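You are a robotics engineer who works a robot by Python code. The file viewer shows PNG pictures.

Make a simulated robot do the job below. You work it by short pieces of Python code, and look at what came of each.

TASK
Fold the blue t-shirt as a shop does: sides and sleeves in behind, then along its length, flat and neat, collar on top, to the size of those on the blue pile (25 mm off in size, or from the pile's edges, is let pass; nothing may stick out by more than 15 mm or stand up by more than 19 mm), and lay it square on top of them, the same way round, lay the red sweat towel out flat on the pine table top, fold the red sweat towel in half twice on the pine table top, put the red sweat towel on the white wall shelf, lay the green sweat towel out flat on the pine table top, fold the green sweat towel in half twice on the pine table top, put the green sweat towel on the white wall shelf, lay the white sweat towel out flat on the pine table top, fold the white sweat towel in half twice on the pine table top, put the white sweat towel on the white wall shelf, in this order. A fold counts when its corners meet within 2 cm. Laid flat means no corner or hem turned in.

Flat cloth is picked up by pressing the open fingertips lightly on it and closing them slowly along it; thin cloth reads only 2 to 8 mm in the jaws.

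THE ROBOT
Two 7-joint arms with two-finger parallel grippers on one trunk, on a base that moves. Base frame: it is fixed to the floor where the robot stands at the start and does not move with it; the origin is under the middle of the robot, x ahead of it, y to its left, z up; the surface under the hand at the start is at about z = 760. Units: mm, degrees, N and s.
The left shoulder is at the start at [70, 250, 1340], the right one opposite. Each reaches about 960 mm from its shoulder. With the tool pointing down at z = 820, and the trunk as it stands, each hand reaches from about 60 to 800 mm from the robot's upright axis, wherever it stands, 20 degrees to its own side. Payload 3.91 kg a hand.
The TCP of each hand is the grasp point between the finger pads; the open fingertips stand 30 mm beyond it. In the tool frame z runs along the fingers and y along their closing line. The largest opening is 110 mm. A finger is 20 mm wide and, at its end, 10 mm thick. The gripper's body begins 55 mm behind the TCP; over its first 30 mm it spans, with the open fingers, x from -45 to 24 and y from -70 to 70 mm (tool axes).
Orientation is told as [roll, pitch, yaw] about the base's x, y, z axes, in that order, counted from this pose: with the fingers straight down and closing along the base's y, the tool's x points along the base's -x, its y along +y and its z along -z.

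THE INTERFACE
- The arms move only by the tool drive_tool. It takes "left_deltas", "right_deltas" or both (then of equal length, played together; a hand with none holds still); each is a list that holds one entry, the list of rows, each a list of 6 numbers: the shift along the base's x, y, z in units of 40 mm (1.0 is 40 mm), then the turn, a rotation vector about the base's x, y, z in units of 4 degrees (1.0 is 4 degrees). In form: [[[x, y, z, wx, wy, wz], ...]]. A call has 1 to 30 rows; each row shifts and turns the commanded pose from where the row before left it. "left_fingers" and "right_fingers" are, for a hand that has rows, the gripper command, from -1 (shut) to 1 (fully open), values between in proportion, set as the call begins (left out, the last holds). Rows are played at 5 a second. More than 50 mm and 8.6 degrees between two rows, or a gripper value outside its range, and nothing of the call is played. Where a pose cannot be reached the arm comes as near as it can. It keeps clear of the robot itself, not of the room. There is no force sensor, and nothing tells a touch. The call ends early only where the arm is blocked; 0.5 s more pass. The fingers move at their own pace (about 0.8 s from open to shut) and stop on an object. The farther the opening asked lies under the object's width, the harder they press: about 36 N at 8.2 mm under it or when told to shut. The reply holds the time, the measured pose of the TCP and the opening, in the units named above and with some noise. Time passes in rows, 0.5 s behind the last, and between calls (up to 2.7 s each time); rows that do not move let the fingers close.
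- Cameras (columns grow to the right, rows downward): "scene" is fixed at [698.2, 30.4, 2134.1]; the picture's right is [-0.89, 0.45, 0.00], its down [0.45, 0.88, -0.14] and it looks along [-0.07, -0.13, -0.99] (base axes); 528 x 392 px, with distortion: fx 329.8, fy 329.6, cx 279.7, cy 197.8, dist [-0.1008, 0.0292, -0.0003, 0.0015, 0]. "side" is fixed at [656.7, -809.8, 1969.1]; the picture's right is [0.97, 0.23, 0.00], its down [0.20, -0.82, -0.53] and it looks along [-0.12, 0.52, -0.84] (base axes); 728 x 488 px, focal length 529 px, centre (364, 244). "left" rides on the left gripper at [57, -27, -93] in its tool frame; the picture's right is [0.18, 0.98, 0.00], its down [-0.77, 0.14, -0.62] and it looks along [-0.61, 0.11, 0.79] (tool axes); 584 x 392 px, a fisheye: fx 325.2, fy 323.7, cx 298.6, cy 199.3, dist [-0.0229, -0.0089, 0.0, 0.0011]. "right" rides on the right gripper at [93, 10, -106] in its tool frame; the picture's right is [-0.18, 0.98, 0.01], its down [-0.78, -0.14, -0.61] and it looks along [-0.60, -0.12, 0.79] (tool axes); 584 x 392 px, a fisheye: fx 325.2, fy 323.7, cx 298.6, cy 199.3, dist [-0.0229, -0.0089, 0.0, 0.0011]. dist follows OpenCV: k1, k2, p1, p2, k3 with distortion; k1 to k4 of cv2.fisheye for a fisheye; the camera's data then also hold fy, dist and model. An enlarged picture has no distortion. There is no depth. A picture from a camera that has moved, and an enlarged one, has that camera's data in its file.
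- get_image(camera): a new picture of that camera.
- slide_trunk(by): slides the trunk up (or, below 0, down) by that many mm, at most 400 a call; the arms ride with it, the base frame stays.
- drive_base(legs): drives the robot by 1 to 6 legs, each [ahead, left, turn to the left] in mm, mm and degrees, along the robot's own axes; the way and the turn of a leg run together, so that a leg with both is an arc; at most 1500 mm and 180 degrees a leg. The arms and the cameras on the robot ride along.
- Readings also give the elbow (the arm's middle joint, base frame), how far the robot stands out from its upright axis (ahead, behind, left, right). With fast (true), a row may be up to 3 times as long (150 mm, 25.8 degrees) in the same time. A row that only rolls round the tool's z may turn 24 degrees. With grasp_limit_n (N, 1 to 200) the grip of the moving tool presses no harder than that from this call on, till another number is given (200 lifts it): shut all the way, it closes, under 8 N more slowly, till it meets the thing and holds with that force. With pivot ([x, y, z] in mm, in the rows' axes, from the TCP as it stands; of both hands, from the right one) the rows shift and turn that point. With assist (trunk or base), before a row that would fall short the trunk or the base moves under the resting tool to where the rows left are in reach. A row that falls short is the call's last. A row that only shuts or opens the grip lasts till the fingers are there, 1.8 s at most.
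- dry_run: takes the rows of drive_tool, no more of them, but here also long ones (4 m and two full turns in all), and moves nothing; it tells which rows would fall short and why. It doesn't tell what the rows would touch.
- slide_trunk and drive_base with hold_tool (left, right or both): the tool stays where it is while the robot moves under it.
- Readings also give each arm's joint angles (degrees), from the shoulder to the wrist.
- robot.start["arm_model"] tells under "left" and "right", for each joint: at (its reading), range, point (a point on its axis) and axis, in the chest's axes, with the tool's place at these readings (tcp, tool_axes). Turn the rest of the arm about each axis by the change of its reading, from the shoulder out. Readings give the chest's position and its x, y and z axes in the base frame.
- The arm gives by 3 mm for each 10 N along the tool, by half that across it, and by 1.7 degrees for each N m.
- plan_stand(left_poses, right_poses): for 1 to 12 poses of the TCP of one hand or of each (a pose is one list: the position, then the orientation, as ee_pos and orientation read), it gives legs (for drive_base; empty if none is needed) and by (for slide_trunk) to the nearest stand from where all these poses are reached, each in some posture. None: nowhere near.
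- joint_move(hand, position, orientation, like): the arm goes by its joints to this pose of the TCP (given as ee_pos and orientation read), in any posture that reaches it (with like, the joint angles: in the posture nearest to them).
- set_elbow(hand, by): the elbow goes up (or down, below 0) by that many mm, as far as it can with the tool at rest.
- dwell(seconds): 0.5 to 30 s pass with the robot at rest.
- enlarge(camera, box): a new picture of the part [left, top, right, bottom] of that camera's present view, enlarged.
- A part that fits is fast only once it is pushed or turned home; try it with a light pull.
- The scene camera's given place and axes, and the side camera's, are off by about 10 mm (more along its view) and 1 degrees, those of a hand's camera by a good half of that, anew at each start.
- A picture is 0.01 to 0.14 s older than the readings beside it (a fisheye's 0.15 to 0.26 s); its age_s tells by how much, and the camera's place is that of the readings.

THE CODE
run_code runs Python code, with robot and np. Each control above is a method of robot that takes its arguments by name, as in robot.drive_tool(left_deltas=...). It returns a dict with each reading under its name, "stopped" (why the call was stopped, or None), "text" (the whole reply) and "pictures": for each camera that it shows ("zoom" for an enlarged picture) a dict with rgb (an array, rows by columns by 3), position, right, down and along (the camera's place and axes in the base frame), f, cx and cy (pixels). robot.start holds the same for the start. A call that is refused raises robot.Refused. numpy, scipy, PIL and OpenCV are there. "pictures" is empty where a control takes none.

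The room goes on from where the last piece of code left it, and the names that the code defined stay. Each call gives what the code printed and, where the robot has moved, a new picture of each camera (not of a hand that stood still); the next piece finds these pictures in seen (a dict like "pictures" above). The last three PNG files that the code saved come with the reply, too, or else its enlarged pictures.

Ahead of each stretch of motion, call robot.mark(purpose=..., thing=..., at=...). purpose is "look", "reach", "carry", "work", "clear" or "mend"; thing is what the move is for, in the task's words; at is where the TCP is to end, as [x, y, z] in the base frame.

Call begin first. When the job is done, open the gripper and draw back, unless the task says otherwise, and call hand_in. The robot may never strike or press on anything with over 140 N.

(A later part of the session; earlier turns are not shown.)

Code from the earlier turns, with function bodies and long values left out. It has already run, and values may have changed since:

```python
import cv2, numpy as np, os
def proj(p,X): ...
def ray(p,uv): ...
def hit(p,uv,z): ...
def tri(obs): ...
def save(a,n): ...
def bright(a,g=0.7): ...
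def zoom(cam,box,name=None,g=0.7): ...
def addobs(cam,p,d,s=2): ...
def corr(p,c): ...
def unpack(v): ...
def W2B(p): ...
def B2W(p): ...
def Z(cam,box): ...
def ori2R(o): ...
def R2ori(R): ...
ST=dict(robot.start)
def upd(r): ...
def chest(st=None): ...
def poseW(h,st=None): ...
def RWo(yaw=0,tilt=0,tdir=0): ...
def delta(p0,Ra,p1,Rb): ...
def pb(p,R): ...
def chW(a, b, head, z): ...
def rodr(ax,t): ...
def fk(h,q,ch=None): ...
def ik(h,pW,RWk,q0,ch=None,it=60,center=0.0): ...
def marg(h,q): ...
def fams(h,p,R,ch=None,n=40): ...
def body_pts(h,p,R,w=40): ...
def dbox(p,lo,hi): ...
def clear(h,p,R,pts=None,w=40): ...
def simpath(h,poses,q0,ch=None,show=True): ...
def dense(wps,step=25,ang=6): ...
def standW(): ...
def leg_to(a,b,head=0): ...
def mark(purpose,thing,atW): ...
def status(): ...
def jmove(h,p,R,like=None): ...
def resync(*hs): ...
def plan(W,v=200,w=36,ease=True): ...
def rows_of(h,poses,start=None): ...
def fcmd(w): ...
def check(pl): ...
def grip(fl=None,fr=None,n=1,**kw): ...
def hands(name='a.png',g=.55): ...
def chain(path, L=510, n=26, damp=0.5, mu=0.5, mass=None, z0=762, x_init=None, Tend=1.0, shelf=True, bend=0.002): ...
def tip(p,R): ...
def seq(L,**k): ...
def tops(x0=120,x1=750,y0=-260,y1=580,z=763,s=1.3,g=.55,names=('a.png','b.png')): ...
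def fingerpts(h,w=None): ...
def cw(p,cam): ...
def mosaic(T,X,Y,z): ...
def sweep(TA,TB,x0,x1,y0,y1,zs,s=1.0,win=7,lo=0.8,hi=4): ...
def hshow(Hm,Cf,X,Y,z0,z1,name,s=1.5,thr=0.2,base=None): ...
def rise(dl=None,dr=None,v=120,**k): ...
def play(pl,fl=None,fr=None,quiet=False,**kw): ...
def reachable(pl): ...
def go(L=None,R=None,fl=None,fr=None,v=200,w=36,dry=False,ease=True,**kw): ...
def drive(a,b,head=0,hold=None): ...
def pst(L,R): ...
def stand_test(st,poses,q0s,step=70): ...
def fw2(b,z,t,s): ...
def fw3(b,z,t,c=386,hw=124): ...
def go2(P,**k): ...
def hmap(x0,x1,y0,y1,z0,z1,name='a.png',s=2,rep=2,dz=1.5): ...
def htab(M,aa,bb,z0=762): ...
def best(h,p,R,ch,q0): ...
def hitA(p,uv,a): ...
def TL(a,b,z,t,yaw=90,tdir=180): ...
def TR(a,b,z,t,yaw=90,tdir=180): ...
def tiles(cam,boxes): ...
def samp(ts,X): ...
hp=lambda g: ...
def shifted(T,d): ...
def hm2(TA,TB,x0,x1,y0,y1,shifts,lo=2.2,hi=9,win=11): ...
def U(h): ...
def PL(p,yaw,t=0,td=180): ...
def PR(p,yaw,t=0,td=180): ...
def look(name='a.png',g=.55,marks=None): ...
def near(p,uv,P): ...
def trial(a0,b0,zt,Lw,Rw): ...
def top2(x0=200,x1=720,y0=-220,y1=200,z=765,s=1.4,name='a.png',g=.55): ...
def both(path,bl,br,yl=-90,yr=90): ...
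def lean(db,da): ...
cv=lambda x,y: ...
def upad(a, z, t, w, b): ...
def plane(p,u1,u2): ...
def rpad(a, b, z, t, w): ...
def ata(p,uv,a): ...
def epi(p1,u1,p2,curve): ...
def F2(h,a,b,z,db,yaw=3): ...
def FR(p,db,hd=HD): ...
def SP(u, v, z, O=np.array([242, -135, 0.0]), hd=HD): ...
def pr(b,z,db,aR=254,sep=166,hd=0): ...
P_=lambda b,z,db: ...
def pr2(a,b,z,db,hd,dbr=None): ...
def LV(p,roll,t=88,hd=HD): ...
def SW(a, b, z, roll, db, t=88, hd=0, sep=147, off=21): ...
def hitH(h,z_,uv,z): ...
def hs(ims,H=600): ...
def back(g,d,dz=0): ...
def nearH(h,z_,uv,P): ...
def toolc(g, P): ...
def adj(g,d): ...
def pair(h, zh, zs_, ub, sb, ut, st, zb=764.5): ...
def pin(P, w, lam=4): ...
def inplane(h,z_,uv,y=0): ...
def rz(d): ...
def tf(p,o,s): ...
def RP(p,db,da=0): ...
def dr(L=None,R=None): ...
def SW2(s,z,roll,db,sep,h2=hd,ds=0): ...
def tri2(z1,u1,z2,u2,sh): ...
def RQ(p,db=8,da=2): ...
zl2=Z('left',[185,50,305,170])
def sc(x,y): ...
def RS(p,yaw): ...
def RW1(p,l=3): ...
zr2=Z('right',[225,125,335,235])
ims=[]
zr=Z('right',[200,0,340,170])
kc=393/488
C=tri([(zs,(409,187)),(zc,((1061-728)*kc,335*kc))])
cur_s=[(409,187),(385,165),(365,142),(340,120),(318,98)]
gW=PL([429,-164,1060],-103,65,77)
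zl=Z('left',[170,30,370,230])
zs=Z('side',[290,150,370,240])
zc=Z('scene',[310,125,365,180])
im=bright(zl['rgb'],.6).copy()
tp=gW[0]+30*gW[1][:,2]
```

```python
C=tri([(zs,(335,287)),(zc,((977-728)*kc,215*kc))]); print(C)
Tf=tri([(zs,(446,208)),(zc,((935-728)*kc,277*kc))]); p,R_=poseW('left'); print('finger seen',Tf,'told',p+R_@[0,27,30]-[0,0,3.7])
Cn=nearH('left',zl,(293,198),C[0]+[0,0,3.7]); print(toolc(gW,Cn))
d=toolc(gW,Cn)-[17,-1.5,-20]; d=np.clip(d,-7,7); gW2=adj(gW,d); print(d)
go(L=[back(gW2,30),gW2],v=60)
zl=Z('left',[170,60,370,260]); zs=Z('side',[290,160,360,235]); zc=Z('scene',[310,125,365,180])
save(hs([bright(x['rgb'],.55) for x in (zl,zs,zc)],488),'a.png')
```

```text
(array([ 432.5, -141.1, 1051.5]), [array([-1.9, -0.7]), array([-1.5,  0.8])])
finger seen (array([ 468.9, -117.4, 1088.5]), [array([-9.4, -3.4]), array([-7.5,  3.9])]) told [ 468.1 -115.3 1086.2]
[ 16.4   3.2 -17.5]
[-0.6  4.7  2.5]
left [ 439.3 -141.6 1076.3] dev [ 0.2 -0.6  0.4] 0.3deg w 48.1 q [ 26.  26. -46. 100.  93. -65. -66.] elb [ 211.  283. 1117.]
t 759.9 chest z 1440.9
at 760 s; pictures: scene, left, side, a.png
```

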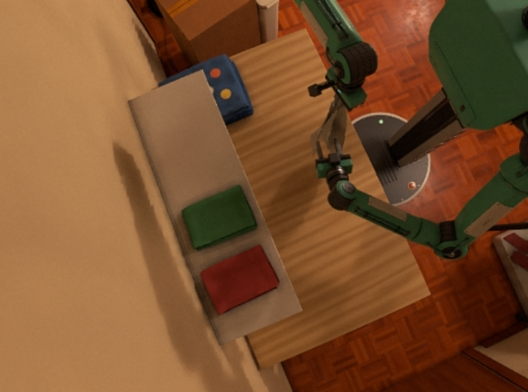

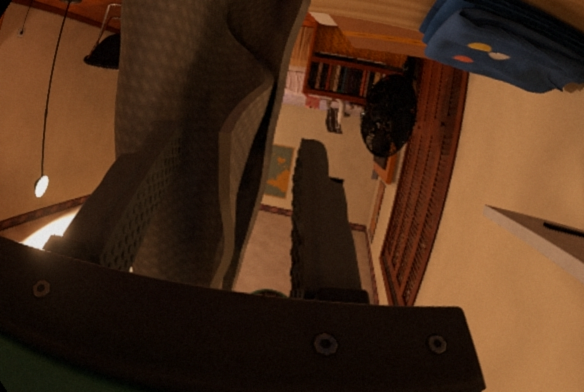

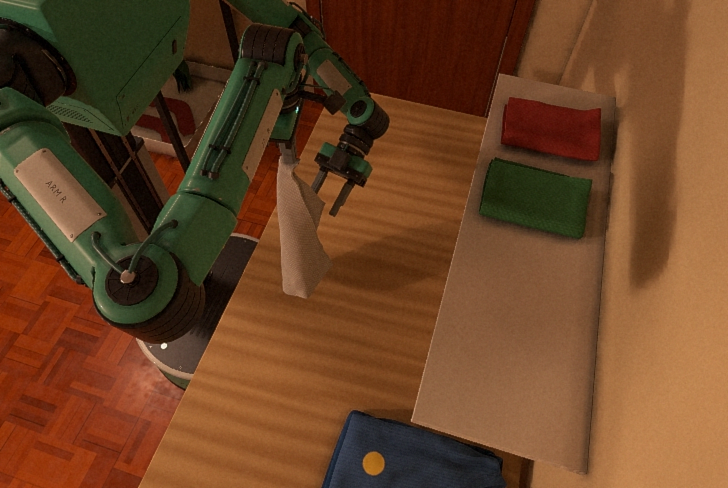

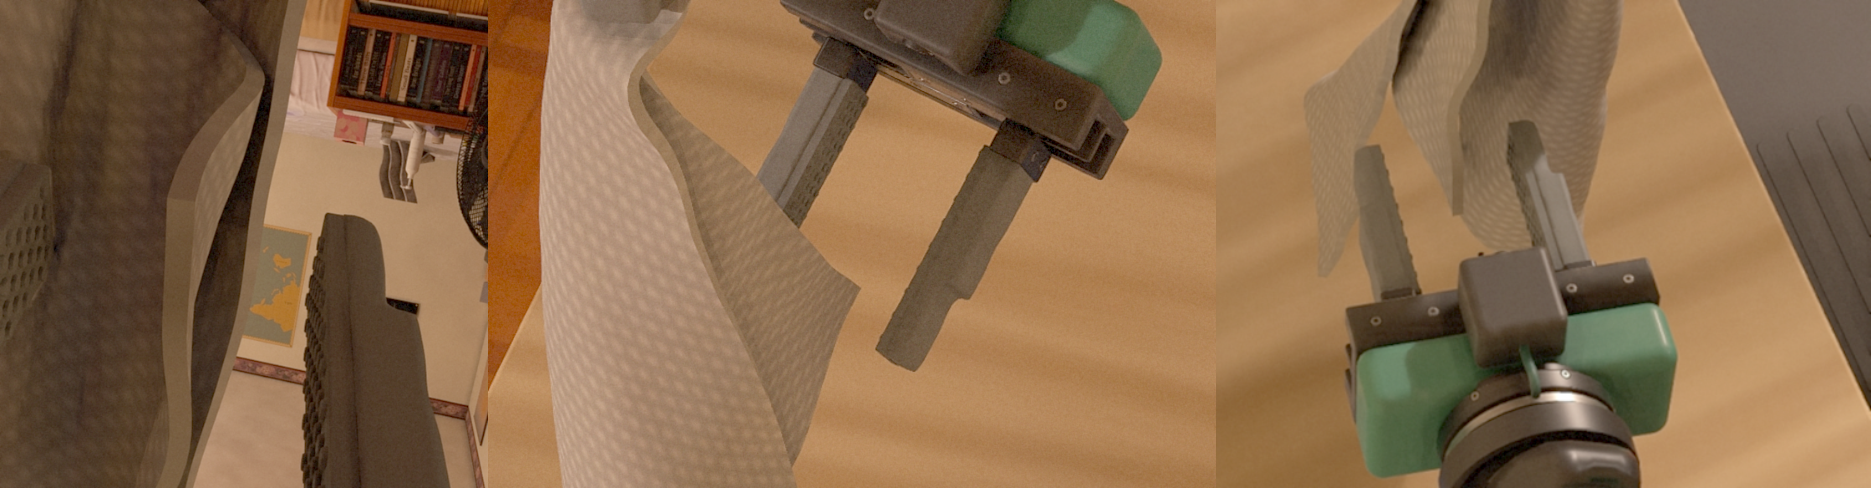

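```python
grip(fl=0,n=4,grasp_limit_n=30); print(ST['left_grip_width'])
assert 1.2<ST['left_grip_width']<4
Lw=[PL([422,-85,1105],-98,42,80),PL([405,-2,1168],-92,13,85),PL([400,28,1190],-90,0)]
Rw=[PR([400,-205,1242],155),PR([400,-205,1214],112),PR([400,-205,1203],90)]
mark('work','white sweat towel',Lw[-1][0])
go(L=Lw,R=Rw,v=130,w=36)
upd(robot.dwell(seconds=1))
zs=Z('side',[240,100,400,320]); zl=Z('left',[200,0,400,200]); zr=Z('right',[180,10,380,210]); zc=Z('scene',[290,95,380,215])
save(hs([bright(x['rgb'],.6) for x in (zs,zc)],520),'a.png'); save(hs([bright(x['rgb'],.55) for x in (zl,zr)],584),'b.png')
```

```text
left [ 439.3 -141.4 1075.5] dev [ 0.2 -0.4 -0.4] 0.3deg w 2.8 q [ 26.  26. -46. 100.  93. -65. -66.] elb [ 210.  282. 1117.]
t 762.9 chest z 1440.9
2.8
left [ 400.    27.1 1223.8] dev [-0.  -0.9  0.1] 0.3deg w 2.8 q [  66.   43.  -68.  129.   80. -105.   -9.] elb [ 323.  379. 1323.]
right [ 400.1 -205.4 1232.4] dev [ 0.1 -0.4  0.4] 0.3deg w 2.4 q [ 80.  32. -82. 124.  85. -97.   1.] elb [ 385. -574. 1382.]
t 766.4 chest z 1437.3
at 768 s; pictures: scene, right, left, side, a.png, b.png
```

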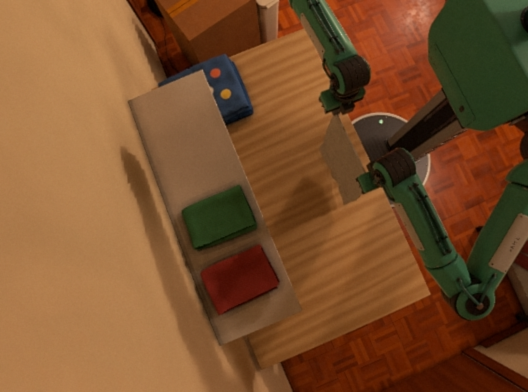

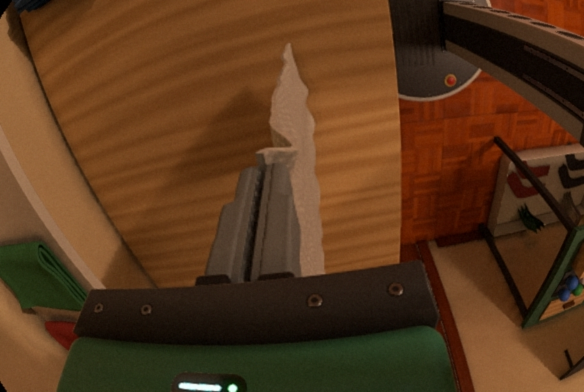

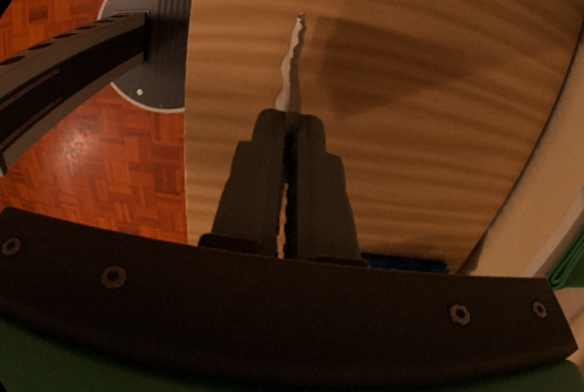

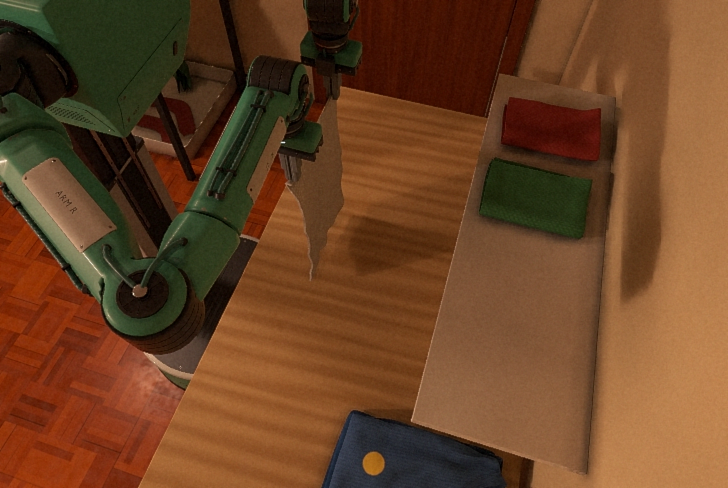

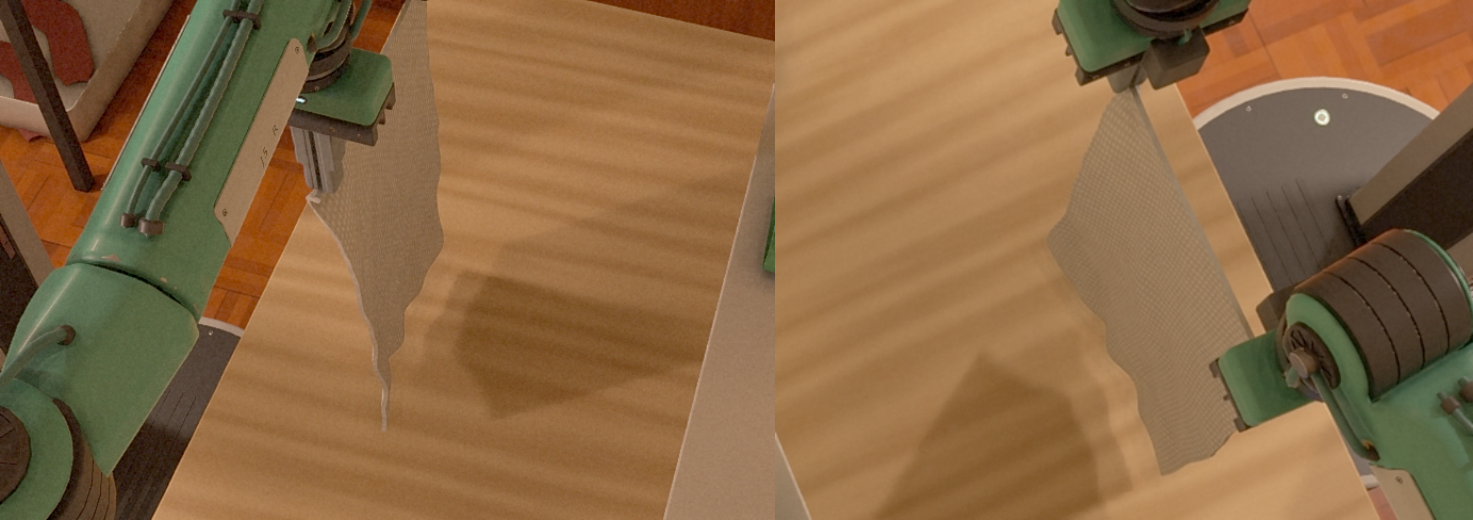

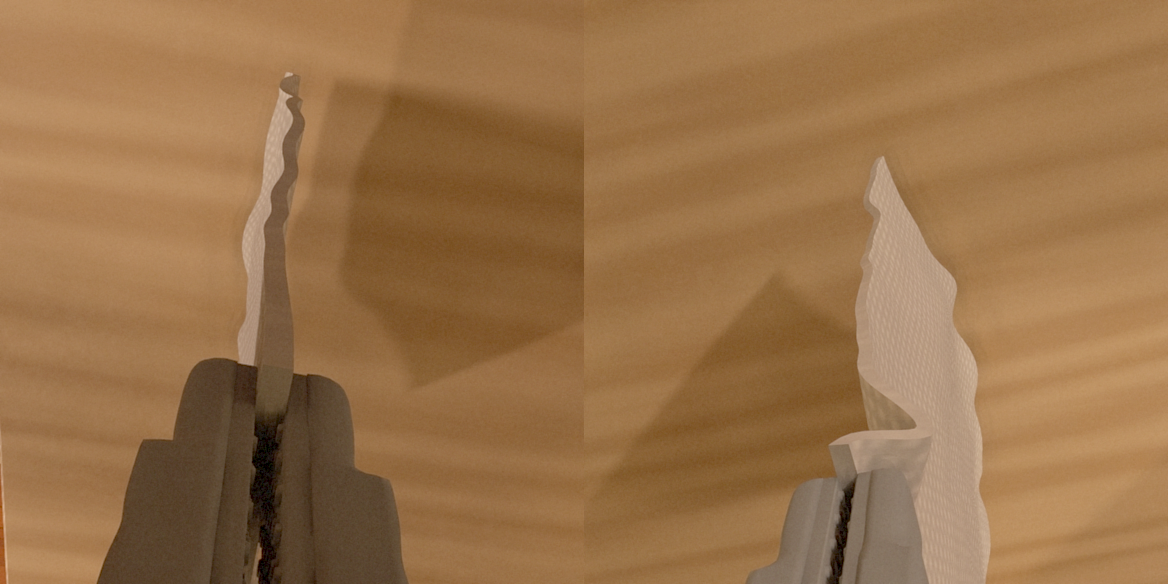

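```python
k=488/520; k2=393/520
print(tri([(zs,(384*k,431*k)),(zc,((1046-775)*k2,238*k2))]),tri([(zs,(443*k,247*k)),(zc,((1160-775)*k2,473*k2))]))
mark('carry','white sweat towel',[216,27,1224])
drive(-215,-129,0)
bl,br=ST['robot x, y, heading'] and (17,-217)
path=[(180,1165,-6),(176,1105,-8),(235,1040,-5),(335,915,0),(425,825,0)]
offs=[(0,12),(0,12),(2,11),(6,8),(9,3)]
Lw=[PL([a,bl+(5 if i==0 else 0),z],-90,t) for i,(a,z,t) in enumerate(path)]
Rw=[PR([a+o[0],br+(5 if i==0 else 0),z+o[1]],90,t) for i,((a,z,t),o) in enumerate(zip(path,offs))]
mark('work','white sweat towel',[618,bl,810])
go(L=Lw,R=Rw,v=150)
top2(100,700,-340,140,765,1.2)
```

```text
(array([ 420. , -209.2,  807.1]), [array([-4.8, -1.6]), array([-3.9,  2. ])]) (array([406.2,  42.4, 796.5]), [array([-1. , -0.4]), array([-1. ,  0.5])])
left [ 216.3   27.  1224.5] ori [  0.1  -0.2 -90.2] w 2.8 q [  66.6   42.7  -67.7  129.    80.  -105.    -8.6] elb [ 140.2  378.9 1323. ]
right [ 216.2 -205.1 1232.2] ori [ 0.2 -0.2 90. ] w 2.4 q [ 80.3  32.  -82.  124.2  84.7 -96.7   1.4] elb [ 201.3 -574.2 1380.9]
stand [-214.4 -131.4    0.1] chest z 1437.2 t 770.6 stopped None
left [426.   14.2 859.9] dev [ 1.  -2.8  1.2] 0.6deg w 2.8 q [ 53.  19. -84.  58.  63. -66. -47.] elb [ 164.  232. 1208.]
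right [ 432.9 -214.   856.7] dev [-1.1  3.  -0.3] 0.8deg w 2.4 q [ 56.  12. -92.  52.  68. -63. -44.] elb [ 186. -439. 1219.]
t 774.9 chest z 1437.9
at 775 s; pictures: scene, right, left, side, a.png
```

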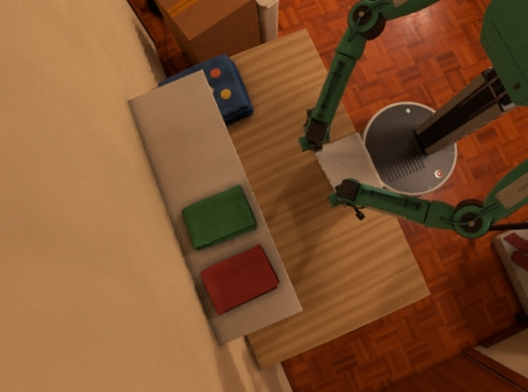

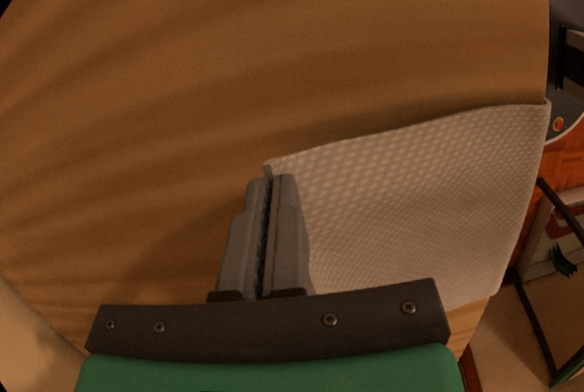

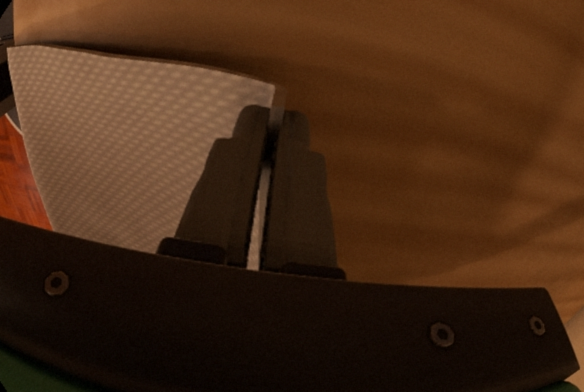

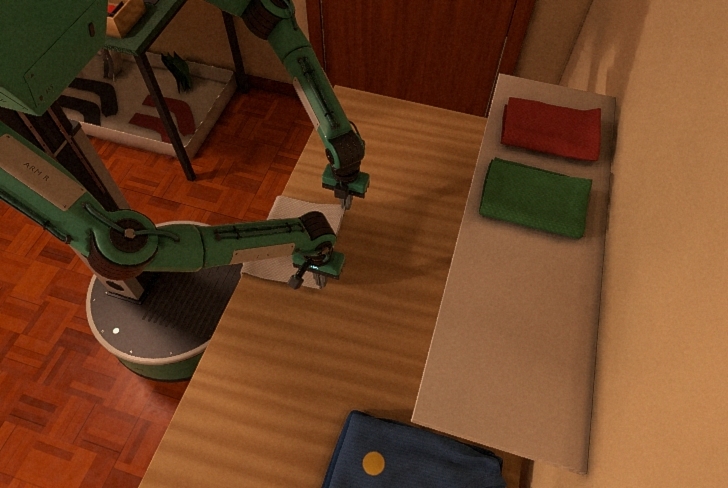

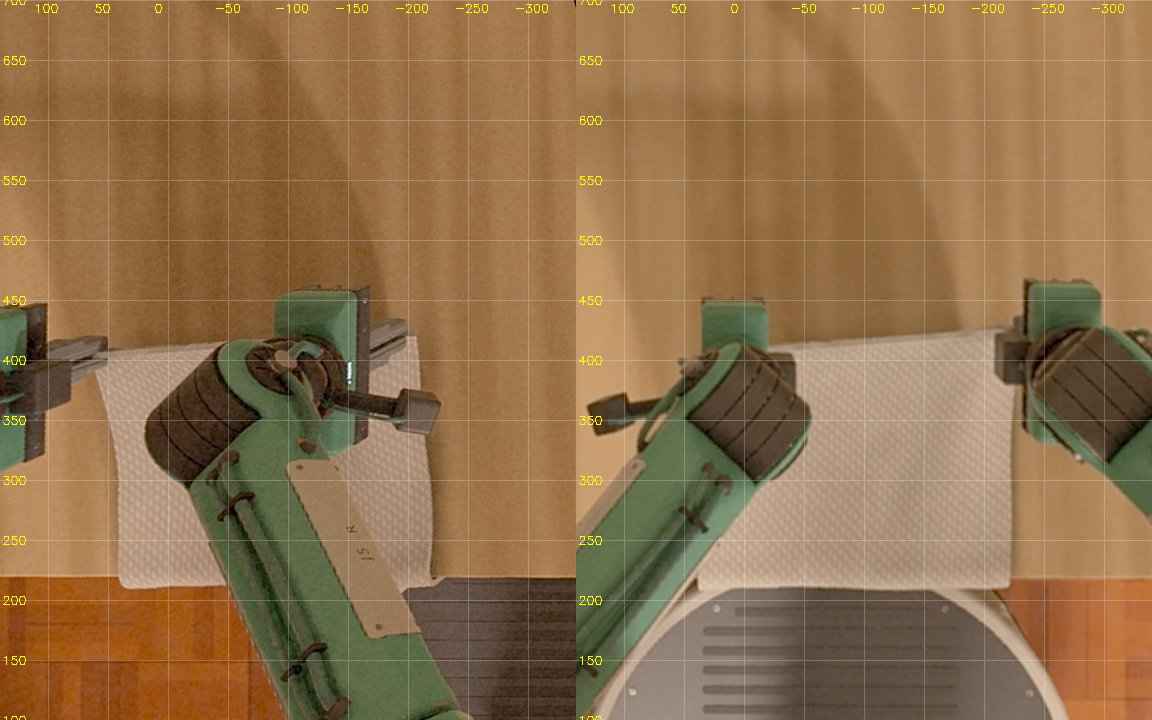

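```python
go(L=[PL([428,12,825],-90,0)],R=[PR([436,-212,828],90,0)],v=40)
drive(-40,-131,0)
a_,b_=top2(150,720,-340,140,765,1.2)
```

```text
left [429.2  11.9 858.6] dev [ 1.2 -0.1 -0.1] 0.3deg w 2.8 q [ 53.  18. -84.  57.  62. -66. -47.] elb [ 166.  226. 1208.]
right [ 436.1 -211.   856.6] dev [ 0.1  1.  -0.4] 0.4deg w 2.4 q [ 57.  10. -92.  50.  68. -64. -44.] elb [ 187. -433. 1220.]
t 777.9 chest z 1437.9
left [601.9  11.5 858.2] ori [ -0.2   0.  -90.2] w 2.8 q [ 53.   18.1 -84.1  57.   62.4 -66.5 -47.3] elb [ 339.8  226.  1207.1]
right [ 609.8 -211.7  856.6] ori [ 0.2 -0.2 89.8] w 2.4 q [ 56.7  10.6 -91.5  50.2  68.1 -63.7 -44.6] elb [ 360.2 -433.2 1219.9]
stand [ -38.3 -132.1   -0. ] chest z 1437.7 t 780.3 stopped None
at 780 s; pictures: scene, right, left, side, a.png
```

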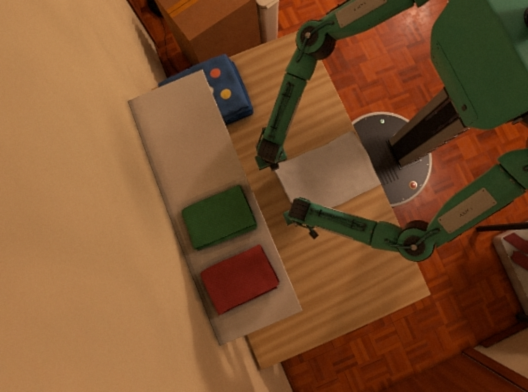

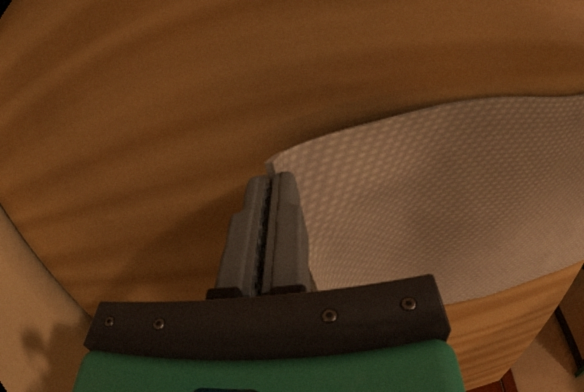

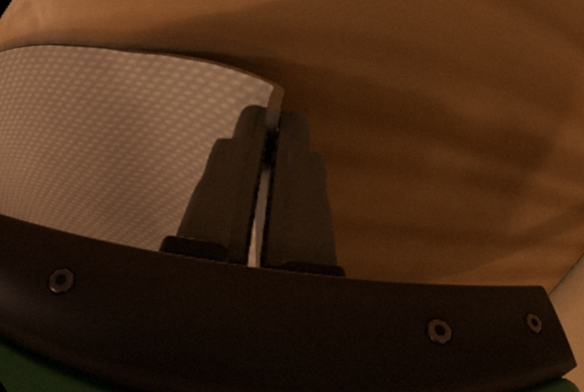

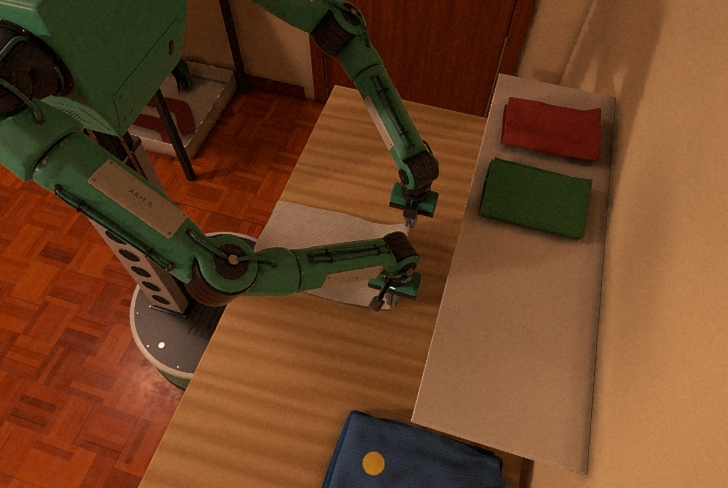

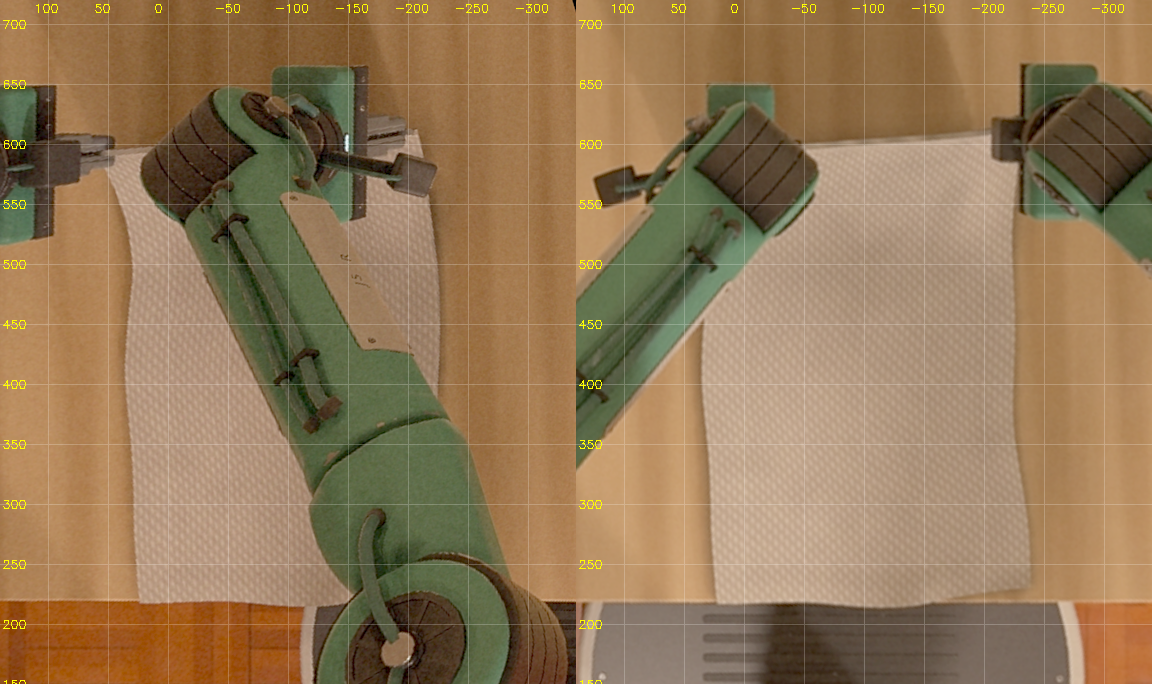

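```python
go(L=[PL([616,11.5,824],-90,1)],R=[PR([622,-212,826],90,2)],v=50)
upd(robot.slide_trunk(by=-42)); resync()
go(L=[PL([634,11.5,775],-90,2)],R=[PR([642,-212,772],90,4)],v=45)
mark('clear','white sweat towel',PL([645,11,812],-90,0)[0])
play({'left':[PL([637,11.5,778],-90,2),PL([641,11.5,783],-90,2),PL([643,11.5,793],-90,1),PL([644,11,805],-90,0),PL([645,11,812],-90,-1)],
      'right':[PR([643,-212,777],90,4),PR([643,-212,784],90,4),PR([643,-212,795],90,3),PR([643,-212,806],90,1),PR([643,-212,812],90,0)]},fl=36,fr=36)
upd(robot.dwell(seconds=1.5))
a_,b_=top2(200,720,-330,100,764,1.4)
zl,zr=look('b.png')
```

```text
left [615.   11.  857.7] dev [-0.5 -0.5  0. ] 0.3deg w 2.8 q [ 53.  17. -84.  54.  62. -66. -49.] elb [ 342.  217. 1208.]
right [ 620.5 -211.7  855.1] dev [-0.4  0.3  0.1] 0.2deg w 2.4 q [ 57.  10. -92.  49.  67. -62. -45.] elb [ 361. -428. 1219.]
t 781.2 chest z 1437.7
left [633.   10.4 808.6] dev [ 0.  -1.1 -0.1] 0.1deg w 2.8 q [ 54.  14. -83.  48.  62. -64. -52.] elb [ 348.  198. 1165.]
right [ 640.2 -211.7  800.5] dev [ 0.3  0.3 -0.4] 0.4deg w 2.4 q [ 56.   6. -91.  40.  67. -59. -49.] elb [ 361. -402. 1173.]
t 783.6 chest z 1395.1
left [645.5  11.5 844.9] dev [ 0.   0.5 -0.8] 0.4deg w 35.8 q [ 56.  14. -81.  49.  65. -69. -54.] elb [ 357.  201. 1181.]
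right [ 643.3 -212.2  840.9] dev [ 0.3 -0.2 -0.1] 0.3deg w 36.4 q [ 59.   8. -89.  45.  69. -66. -49.] elb [ 371. -416. 1190.]
t 785.2 chest z 1395.1
at 787 s; pictures: scene, right, left, side, a.png, b.png
```

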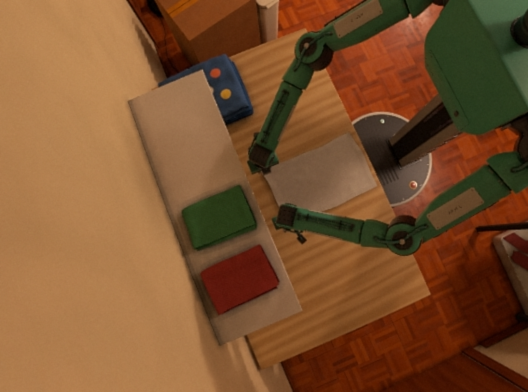

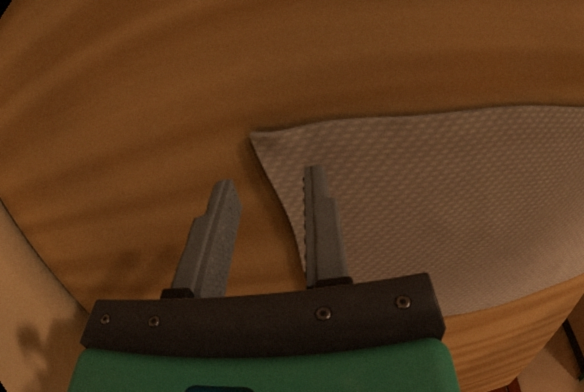

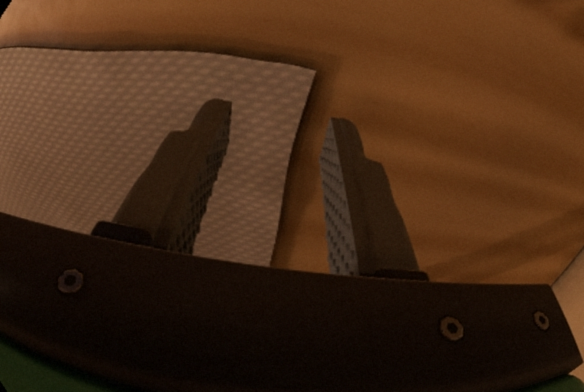

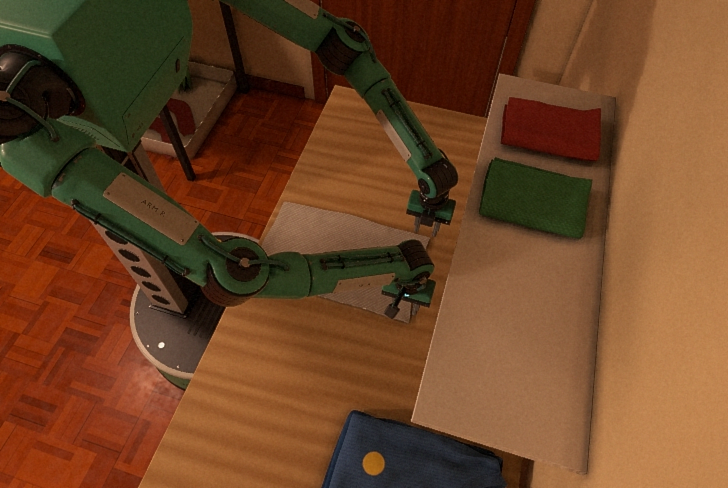

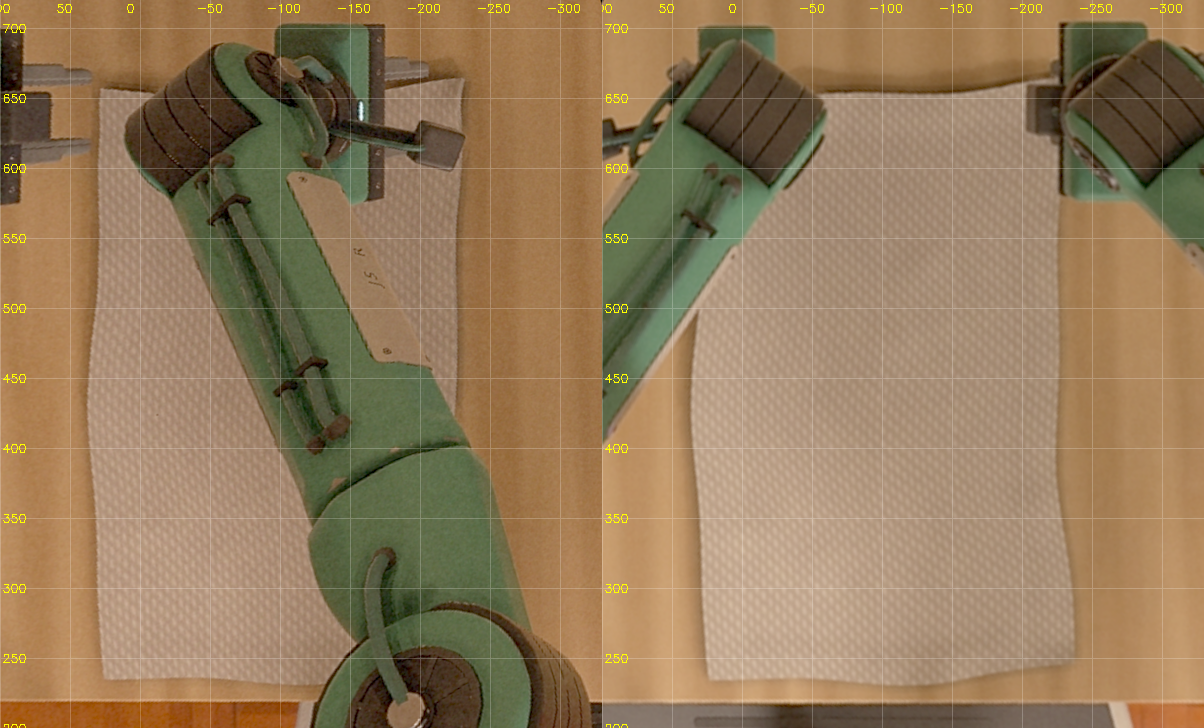

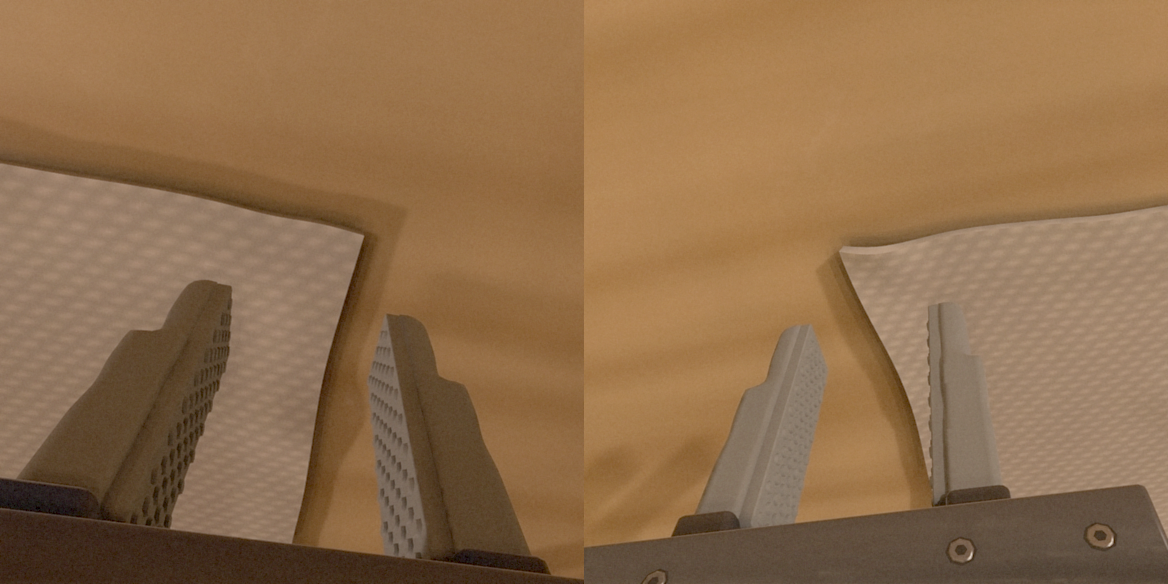

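```python
cL=hitH('left',zl,(363,237),764.5+3.7); cR=hitH('right',zr,(842-584,251),765)
eL=hitH('left',zl,(335,330),764.5+3.7); eR=hitH('right',zr,(880-584,345),763.5)
print(cL,eL,cR,eR)
aL=np.interp(cL[1]-16,[eL[1],cL[1]],[eL[0],cL[0]]); aR=np.interp(cR[1]+16,[cR[1],eR[1]],[cR[0],eR[0]])
pL=PL([aL-6,cL[1]-16,761.3],-90-3,-3,177); pR=PR([aR-6,cR[1]+16,760.5],90+5,-3,185)
print(pL[0],pR[0]); print(dr([back(pL,15),pL],[back(pR,15),pR]))
```

```text
[657.7  22.1 768.2] [654.9  -9.5 768.2] [ 655.8 -224.8  765. ] [ 651.8 -177.7  763.5]
[651.9   6.  795. ] [ 650.  -208.7  789.5]
(2, 'every row is in reach')
at 787 s; pictures: scene, side
```

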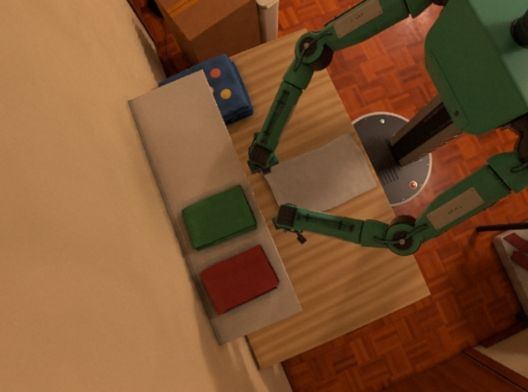

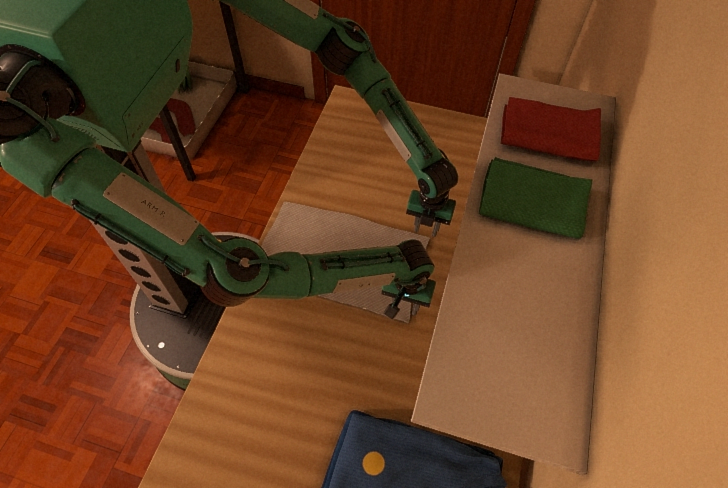

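```python
mark('reach','white sweat towel',pL[0])
go(L=[back(pL,14),pL],R=[back(pR,14),pR],v=[70,28])
grip(0,0,n=4,grasp_limit_n=30)
zl2=Z('left',[235,75,315,185]); zr2=Z('right',[225,135,305,225])
save(hs([bright(zl2['rgb'],.5),bright(zr2['rgb'],.55)],520),'a.png')
a_,b_=top2(200,720,-330,100,764,1.4,'b.png')
```

```text
right hand would fall short: row 6 (row 6: the arm is stretched; short by 3.0 mm and 0.0 degrees; the last pose is in reach with the trunk moved by -150.0 mm; with assist the robot looks for a place from which the rows are in reach)
Traceback (most recent call last):
  File "code380", line 2, in <module>
    go(L=[back(pL,14),pL],R=[back(pR,14),pR],v=[70,28])
    ~~^^^^^^^^^^^^^^^^^^^^^^^^^^^^^^^^^^^^^^^^^^^^^^^^^
  File "code57", line 21, in go
    if len(next(iter(pl.values())))>3: reachable(pl)
                                       ~~~~~~~~~^^^^
  File "code57", line 14, in reachable
    if 'every row' not in t: print(t); raise RuntimeError('not in reach')
                                       ^^^^^^^^^^^^^^^^^^^^^^^^^^^^^^^^^^
RuntimeError: not in reach
at 787 s; pictures: scene, side
```

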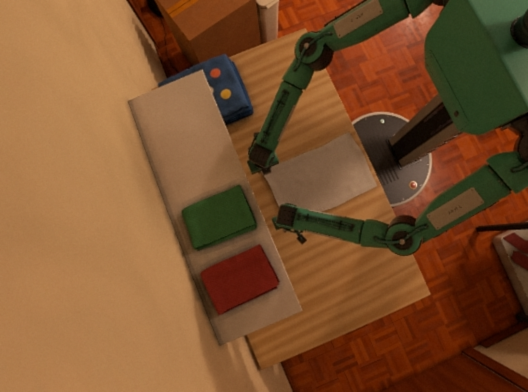

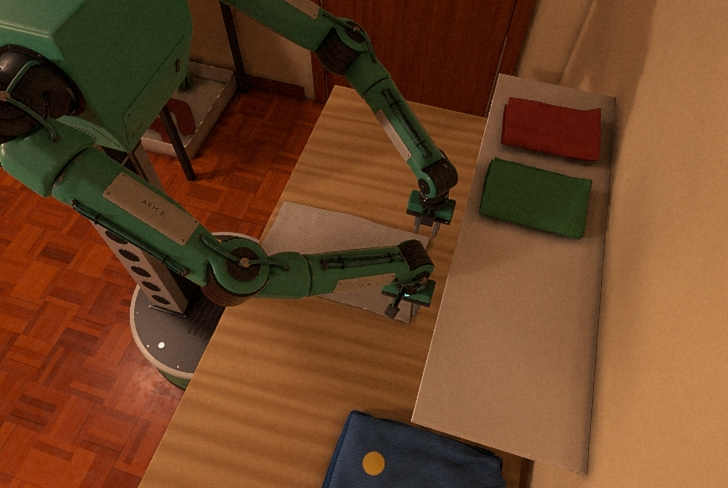

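```python
upd(robot.slide_trunk(by=-28)); resync()
go(L=[back(pL,11),pL],R=[back(pR,11),pR],v=[40,28])
grip(0,0,n=4,grasp_limit_n=30)
zl2=Z('left',[235,75,315,185]); zr2=Z('right',[225,135,305,225])
save(hs([bright(zl2['rgb'],.5),bright(zr2['rgb'],.55)],520),'a.png')
a_,b_=top2(200,720,-330,100,764,1.4,'b.png')
```

```text
left [652.9   5.  796. ] dev [ 1. -1.  1.] 0.4deg w 35.8 q [ 56.   8. -81.  37.  68. -68. -62.] elb [ 362.  159. 1149.]
right [ 651.3 -207.5  789.6] dev [1.3 1.2 0.1] 0.5deg w 36.3 q [ 58.   0. -88.  28.  74. -65. -64.] elb [ 368. -360. 1157.]
t 789.0 chest z 1368.4
left [652.8   4.8 798. ] dev [ 0.9 -1.1  3. ] 0.7deg w 2.9 q [ 56.   8. -81.  36.  68. -69. -63.] elb [ 363.  156. 1150.]
right [ 651.1 -207.6  789.9] dev [1.1 1.1 0.4] 0.6deg w 2.8 q [ 58.  -0. -88.  27.  74. -66. -64.] elb [ 369. -357. 1157.]
t 791.1 chest z 1368.1
at 791 s; pictures: scene, right, left, side, a.png, b.png
```

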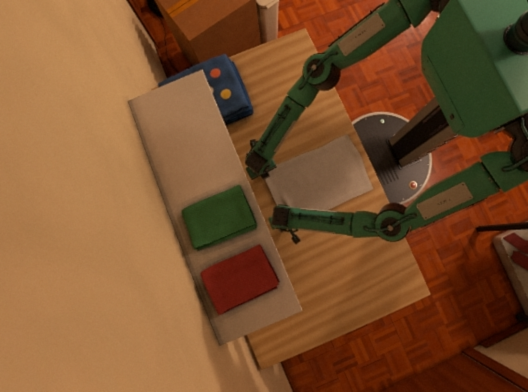

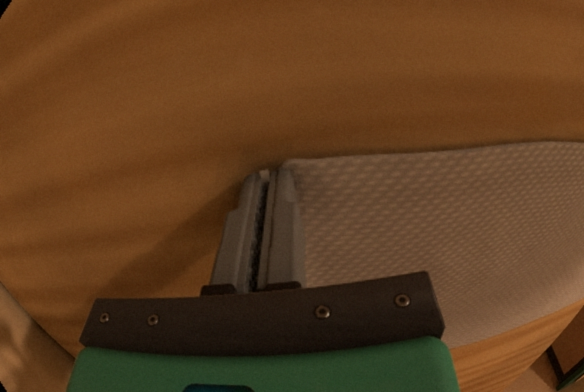

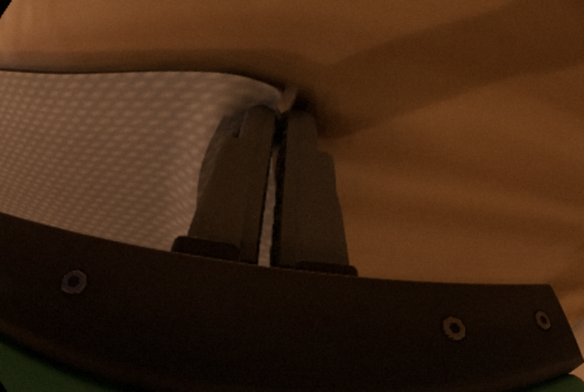

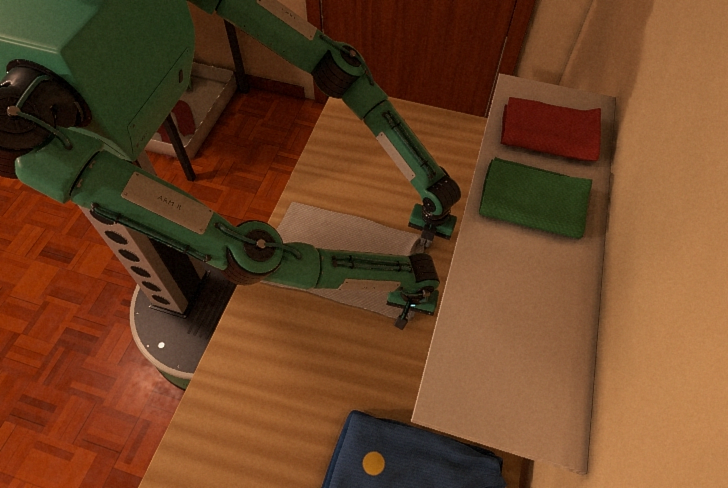

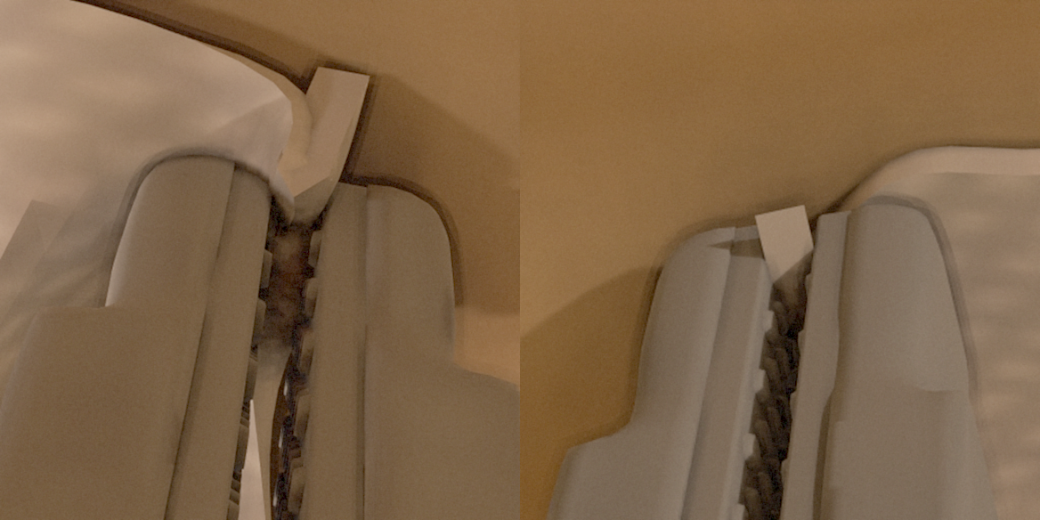

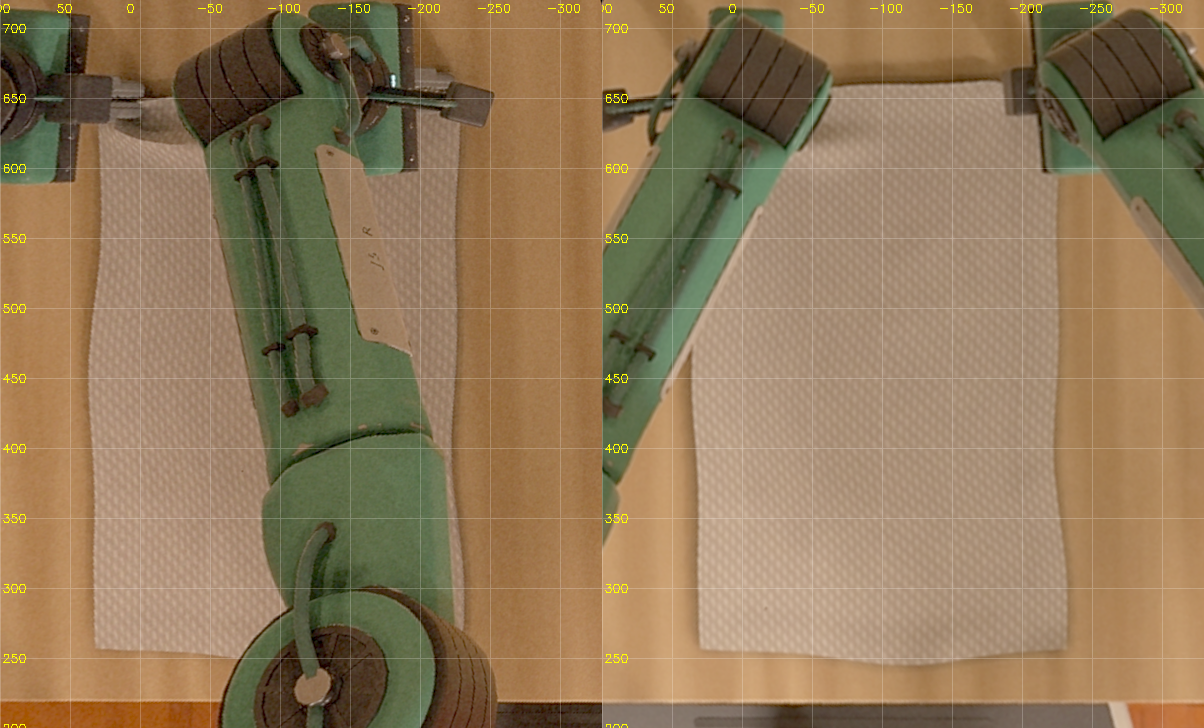

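```python
Lp=[(641,5.5,790,-2),(569,6.5,870,3),(498,8,947,7),(414,9,885,14),(346,10,817,20),(304,10,796,25)]
Rp=[(641,-207.5,790,-2),(572,-206.5,873,3),(491,-205.5,957,7),(398,-204.5,891,14),(322,-203.5,818,20),(273,-203.5,796,25)]
mark('work','white sweat towel',PL([288.5,10,777],-90,28)[0])
yl=[-93,-92.5,-92,-91,-90,-90]; yr=[95,94,93,91.5,90,90]
go(L=[PL(p[:3],y,p[3]) for p,y in zip(Lp,yl)],R=[PR(p[:3],y,p[3]) for p,y in zip(Rp,yr)],v=[80,150,150,150,120,70])
zl,zr=look('a.png')
a_,b_=top2(210,520,-290,80,767,2.2,'b.png')
```

```text
left [291.4   9.2 826.9] dev [ 0.1 -0.8  0. ] 0.4deg w 2.7 q [ 34.  40. -99. 119.   3. -79.   6.] elb [ 205.  364. 1103.]
right [ 260.7 -203.   822.7] dev [0.4 0.5 0.5] 0.4deg w 2.6 q [  42.   28. -112.  117.    6.  -85.   19.] elb [ 263. -551. 1092.]
t 796.3 chest z 1367.5
at 796 s; pictures: scene, right, left, side, a.png, b.png
```

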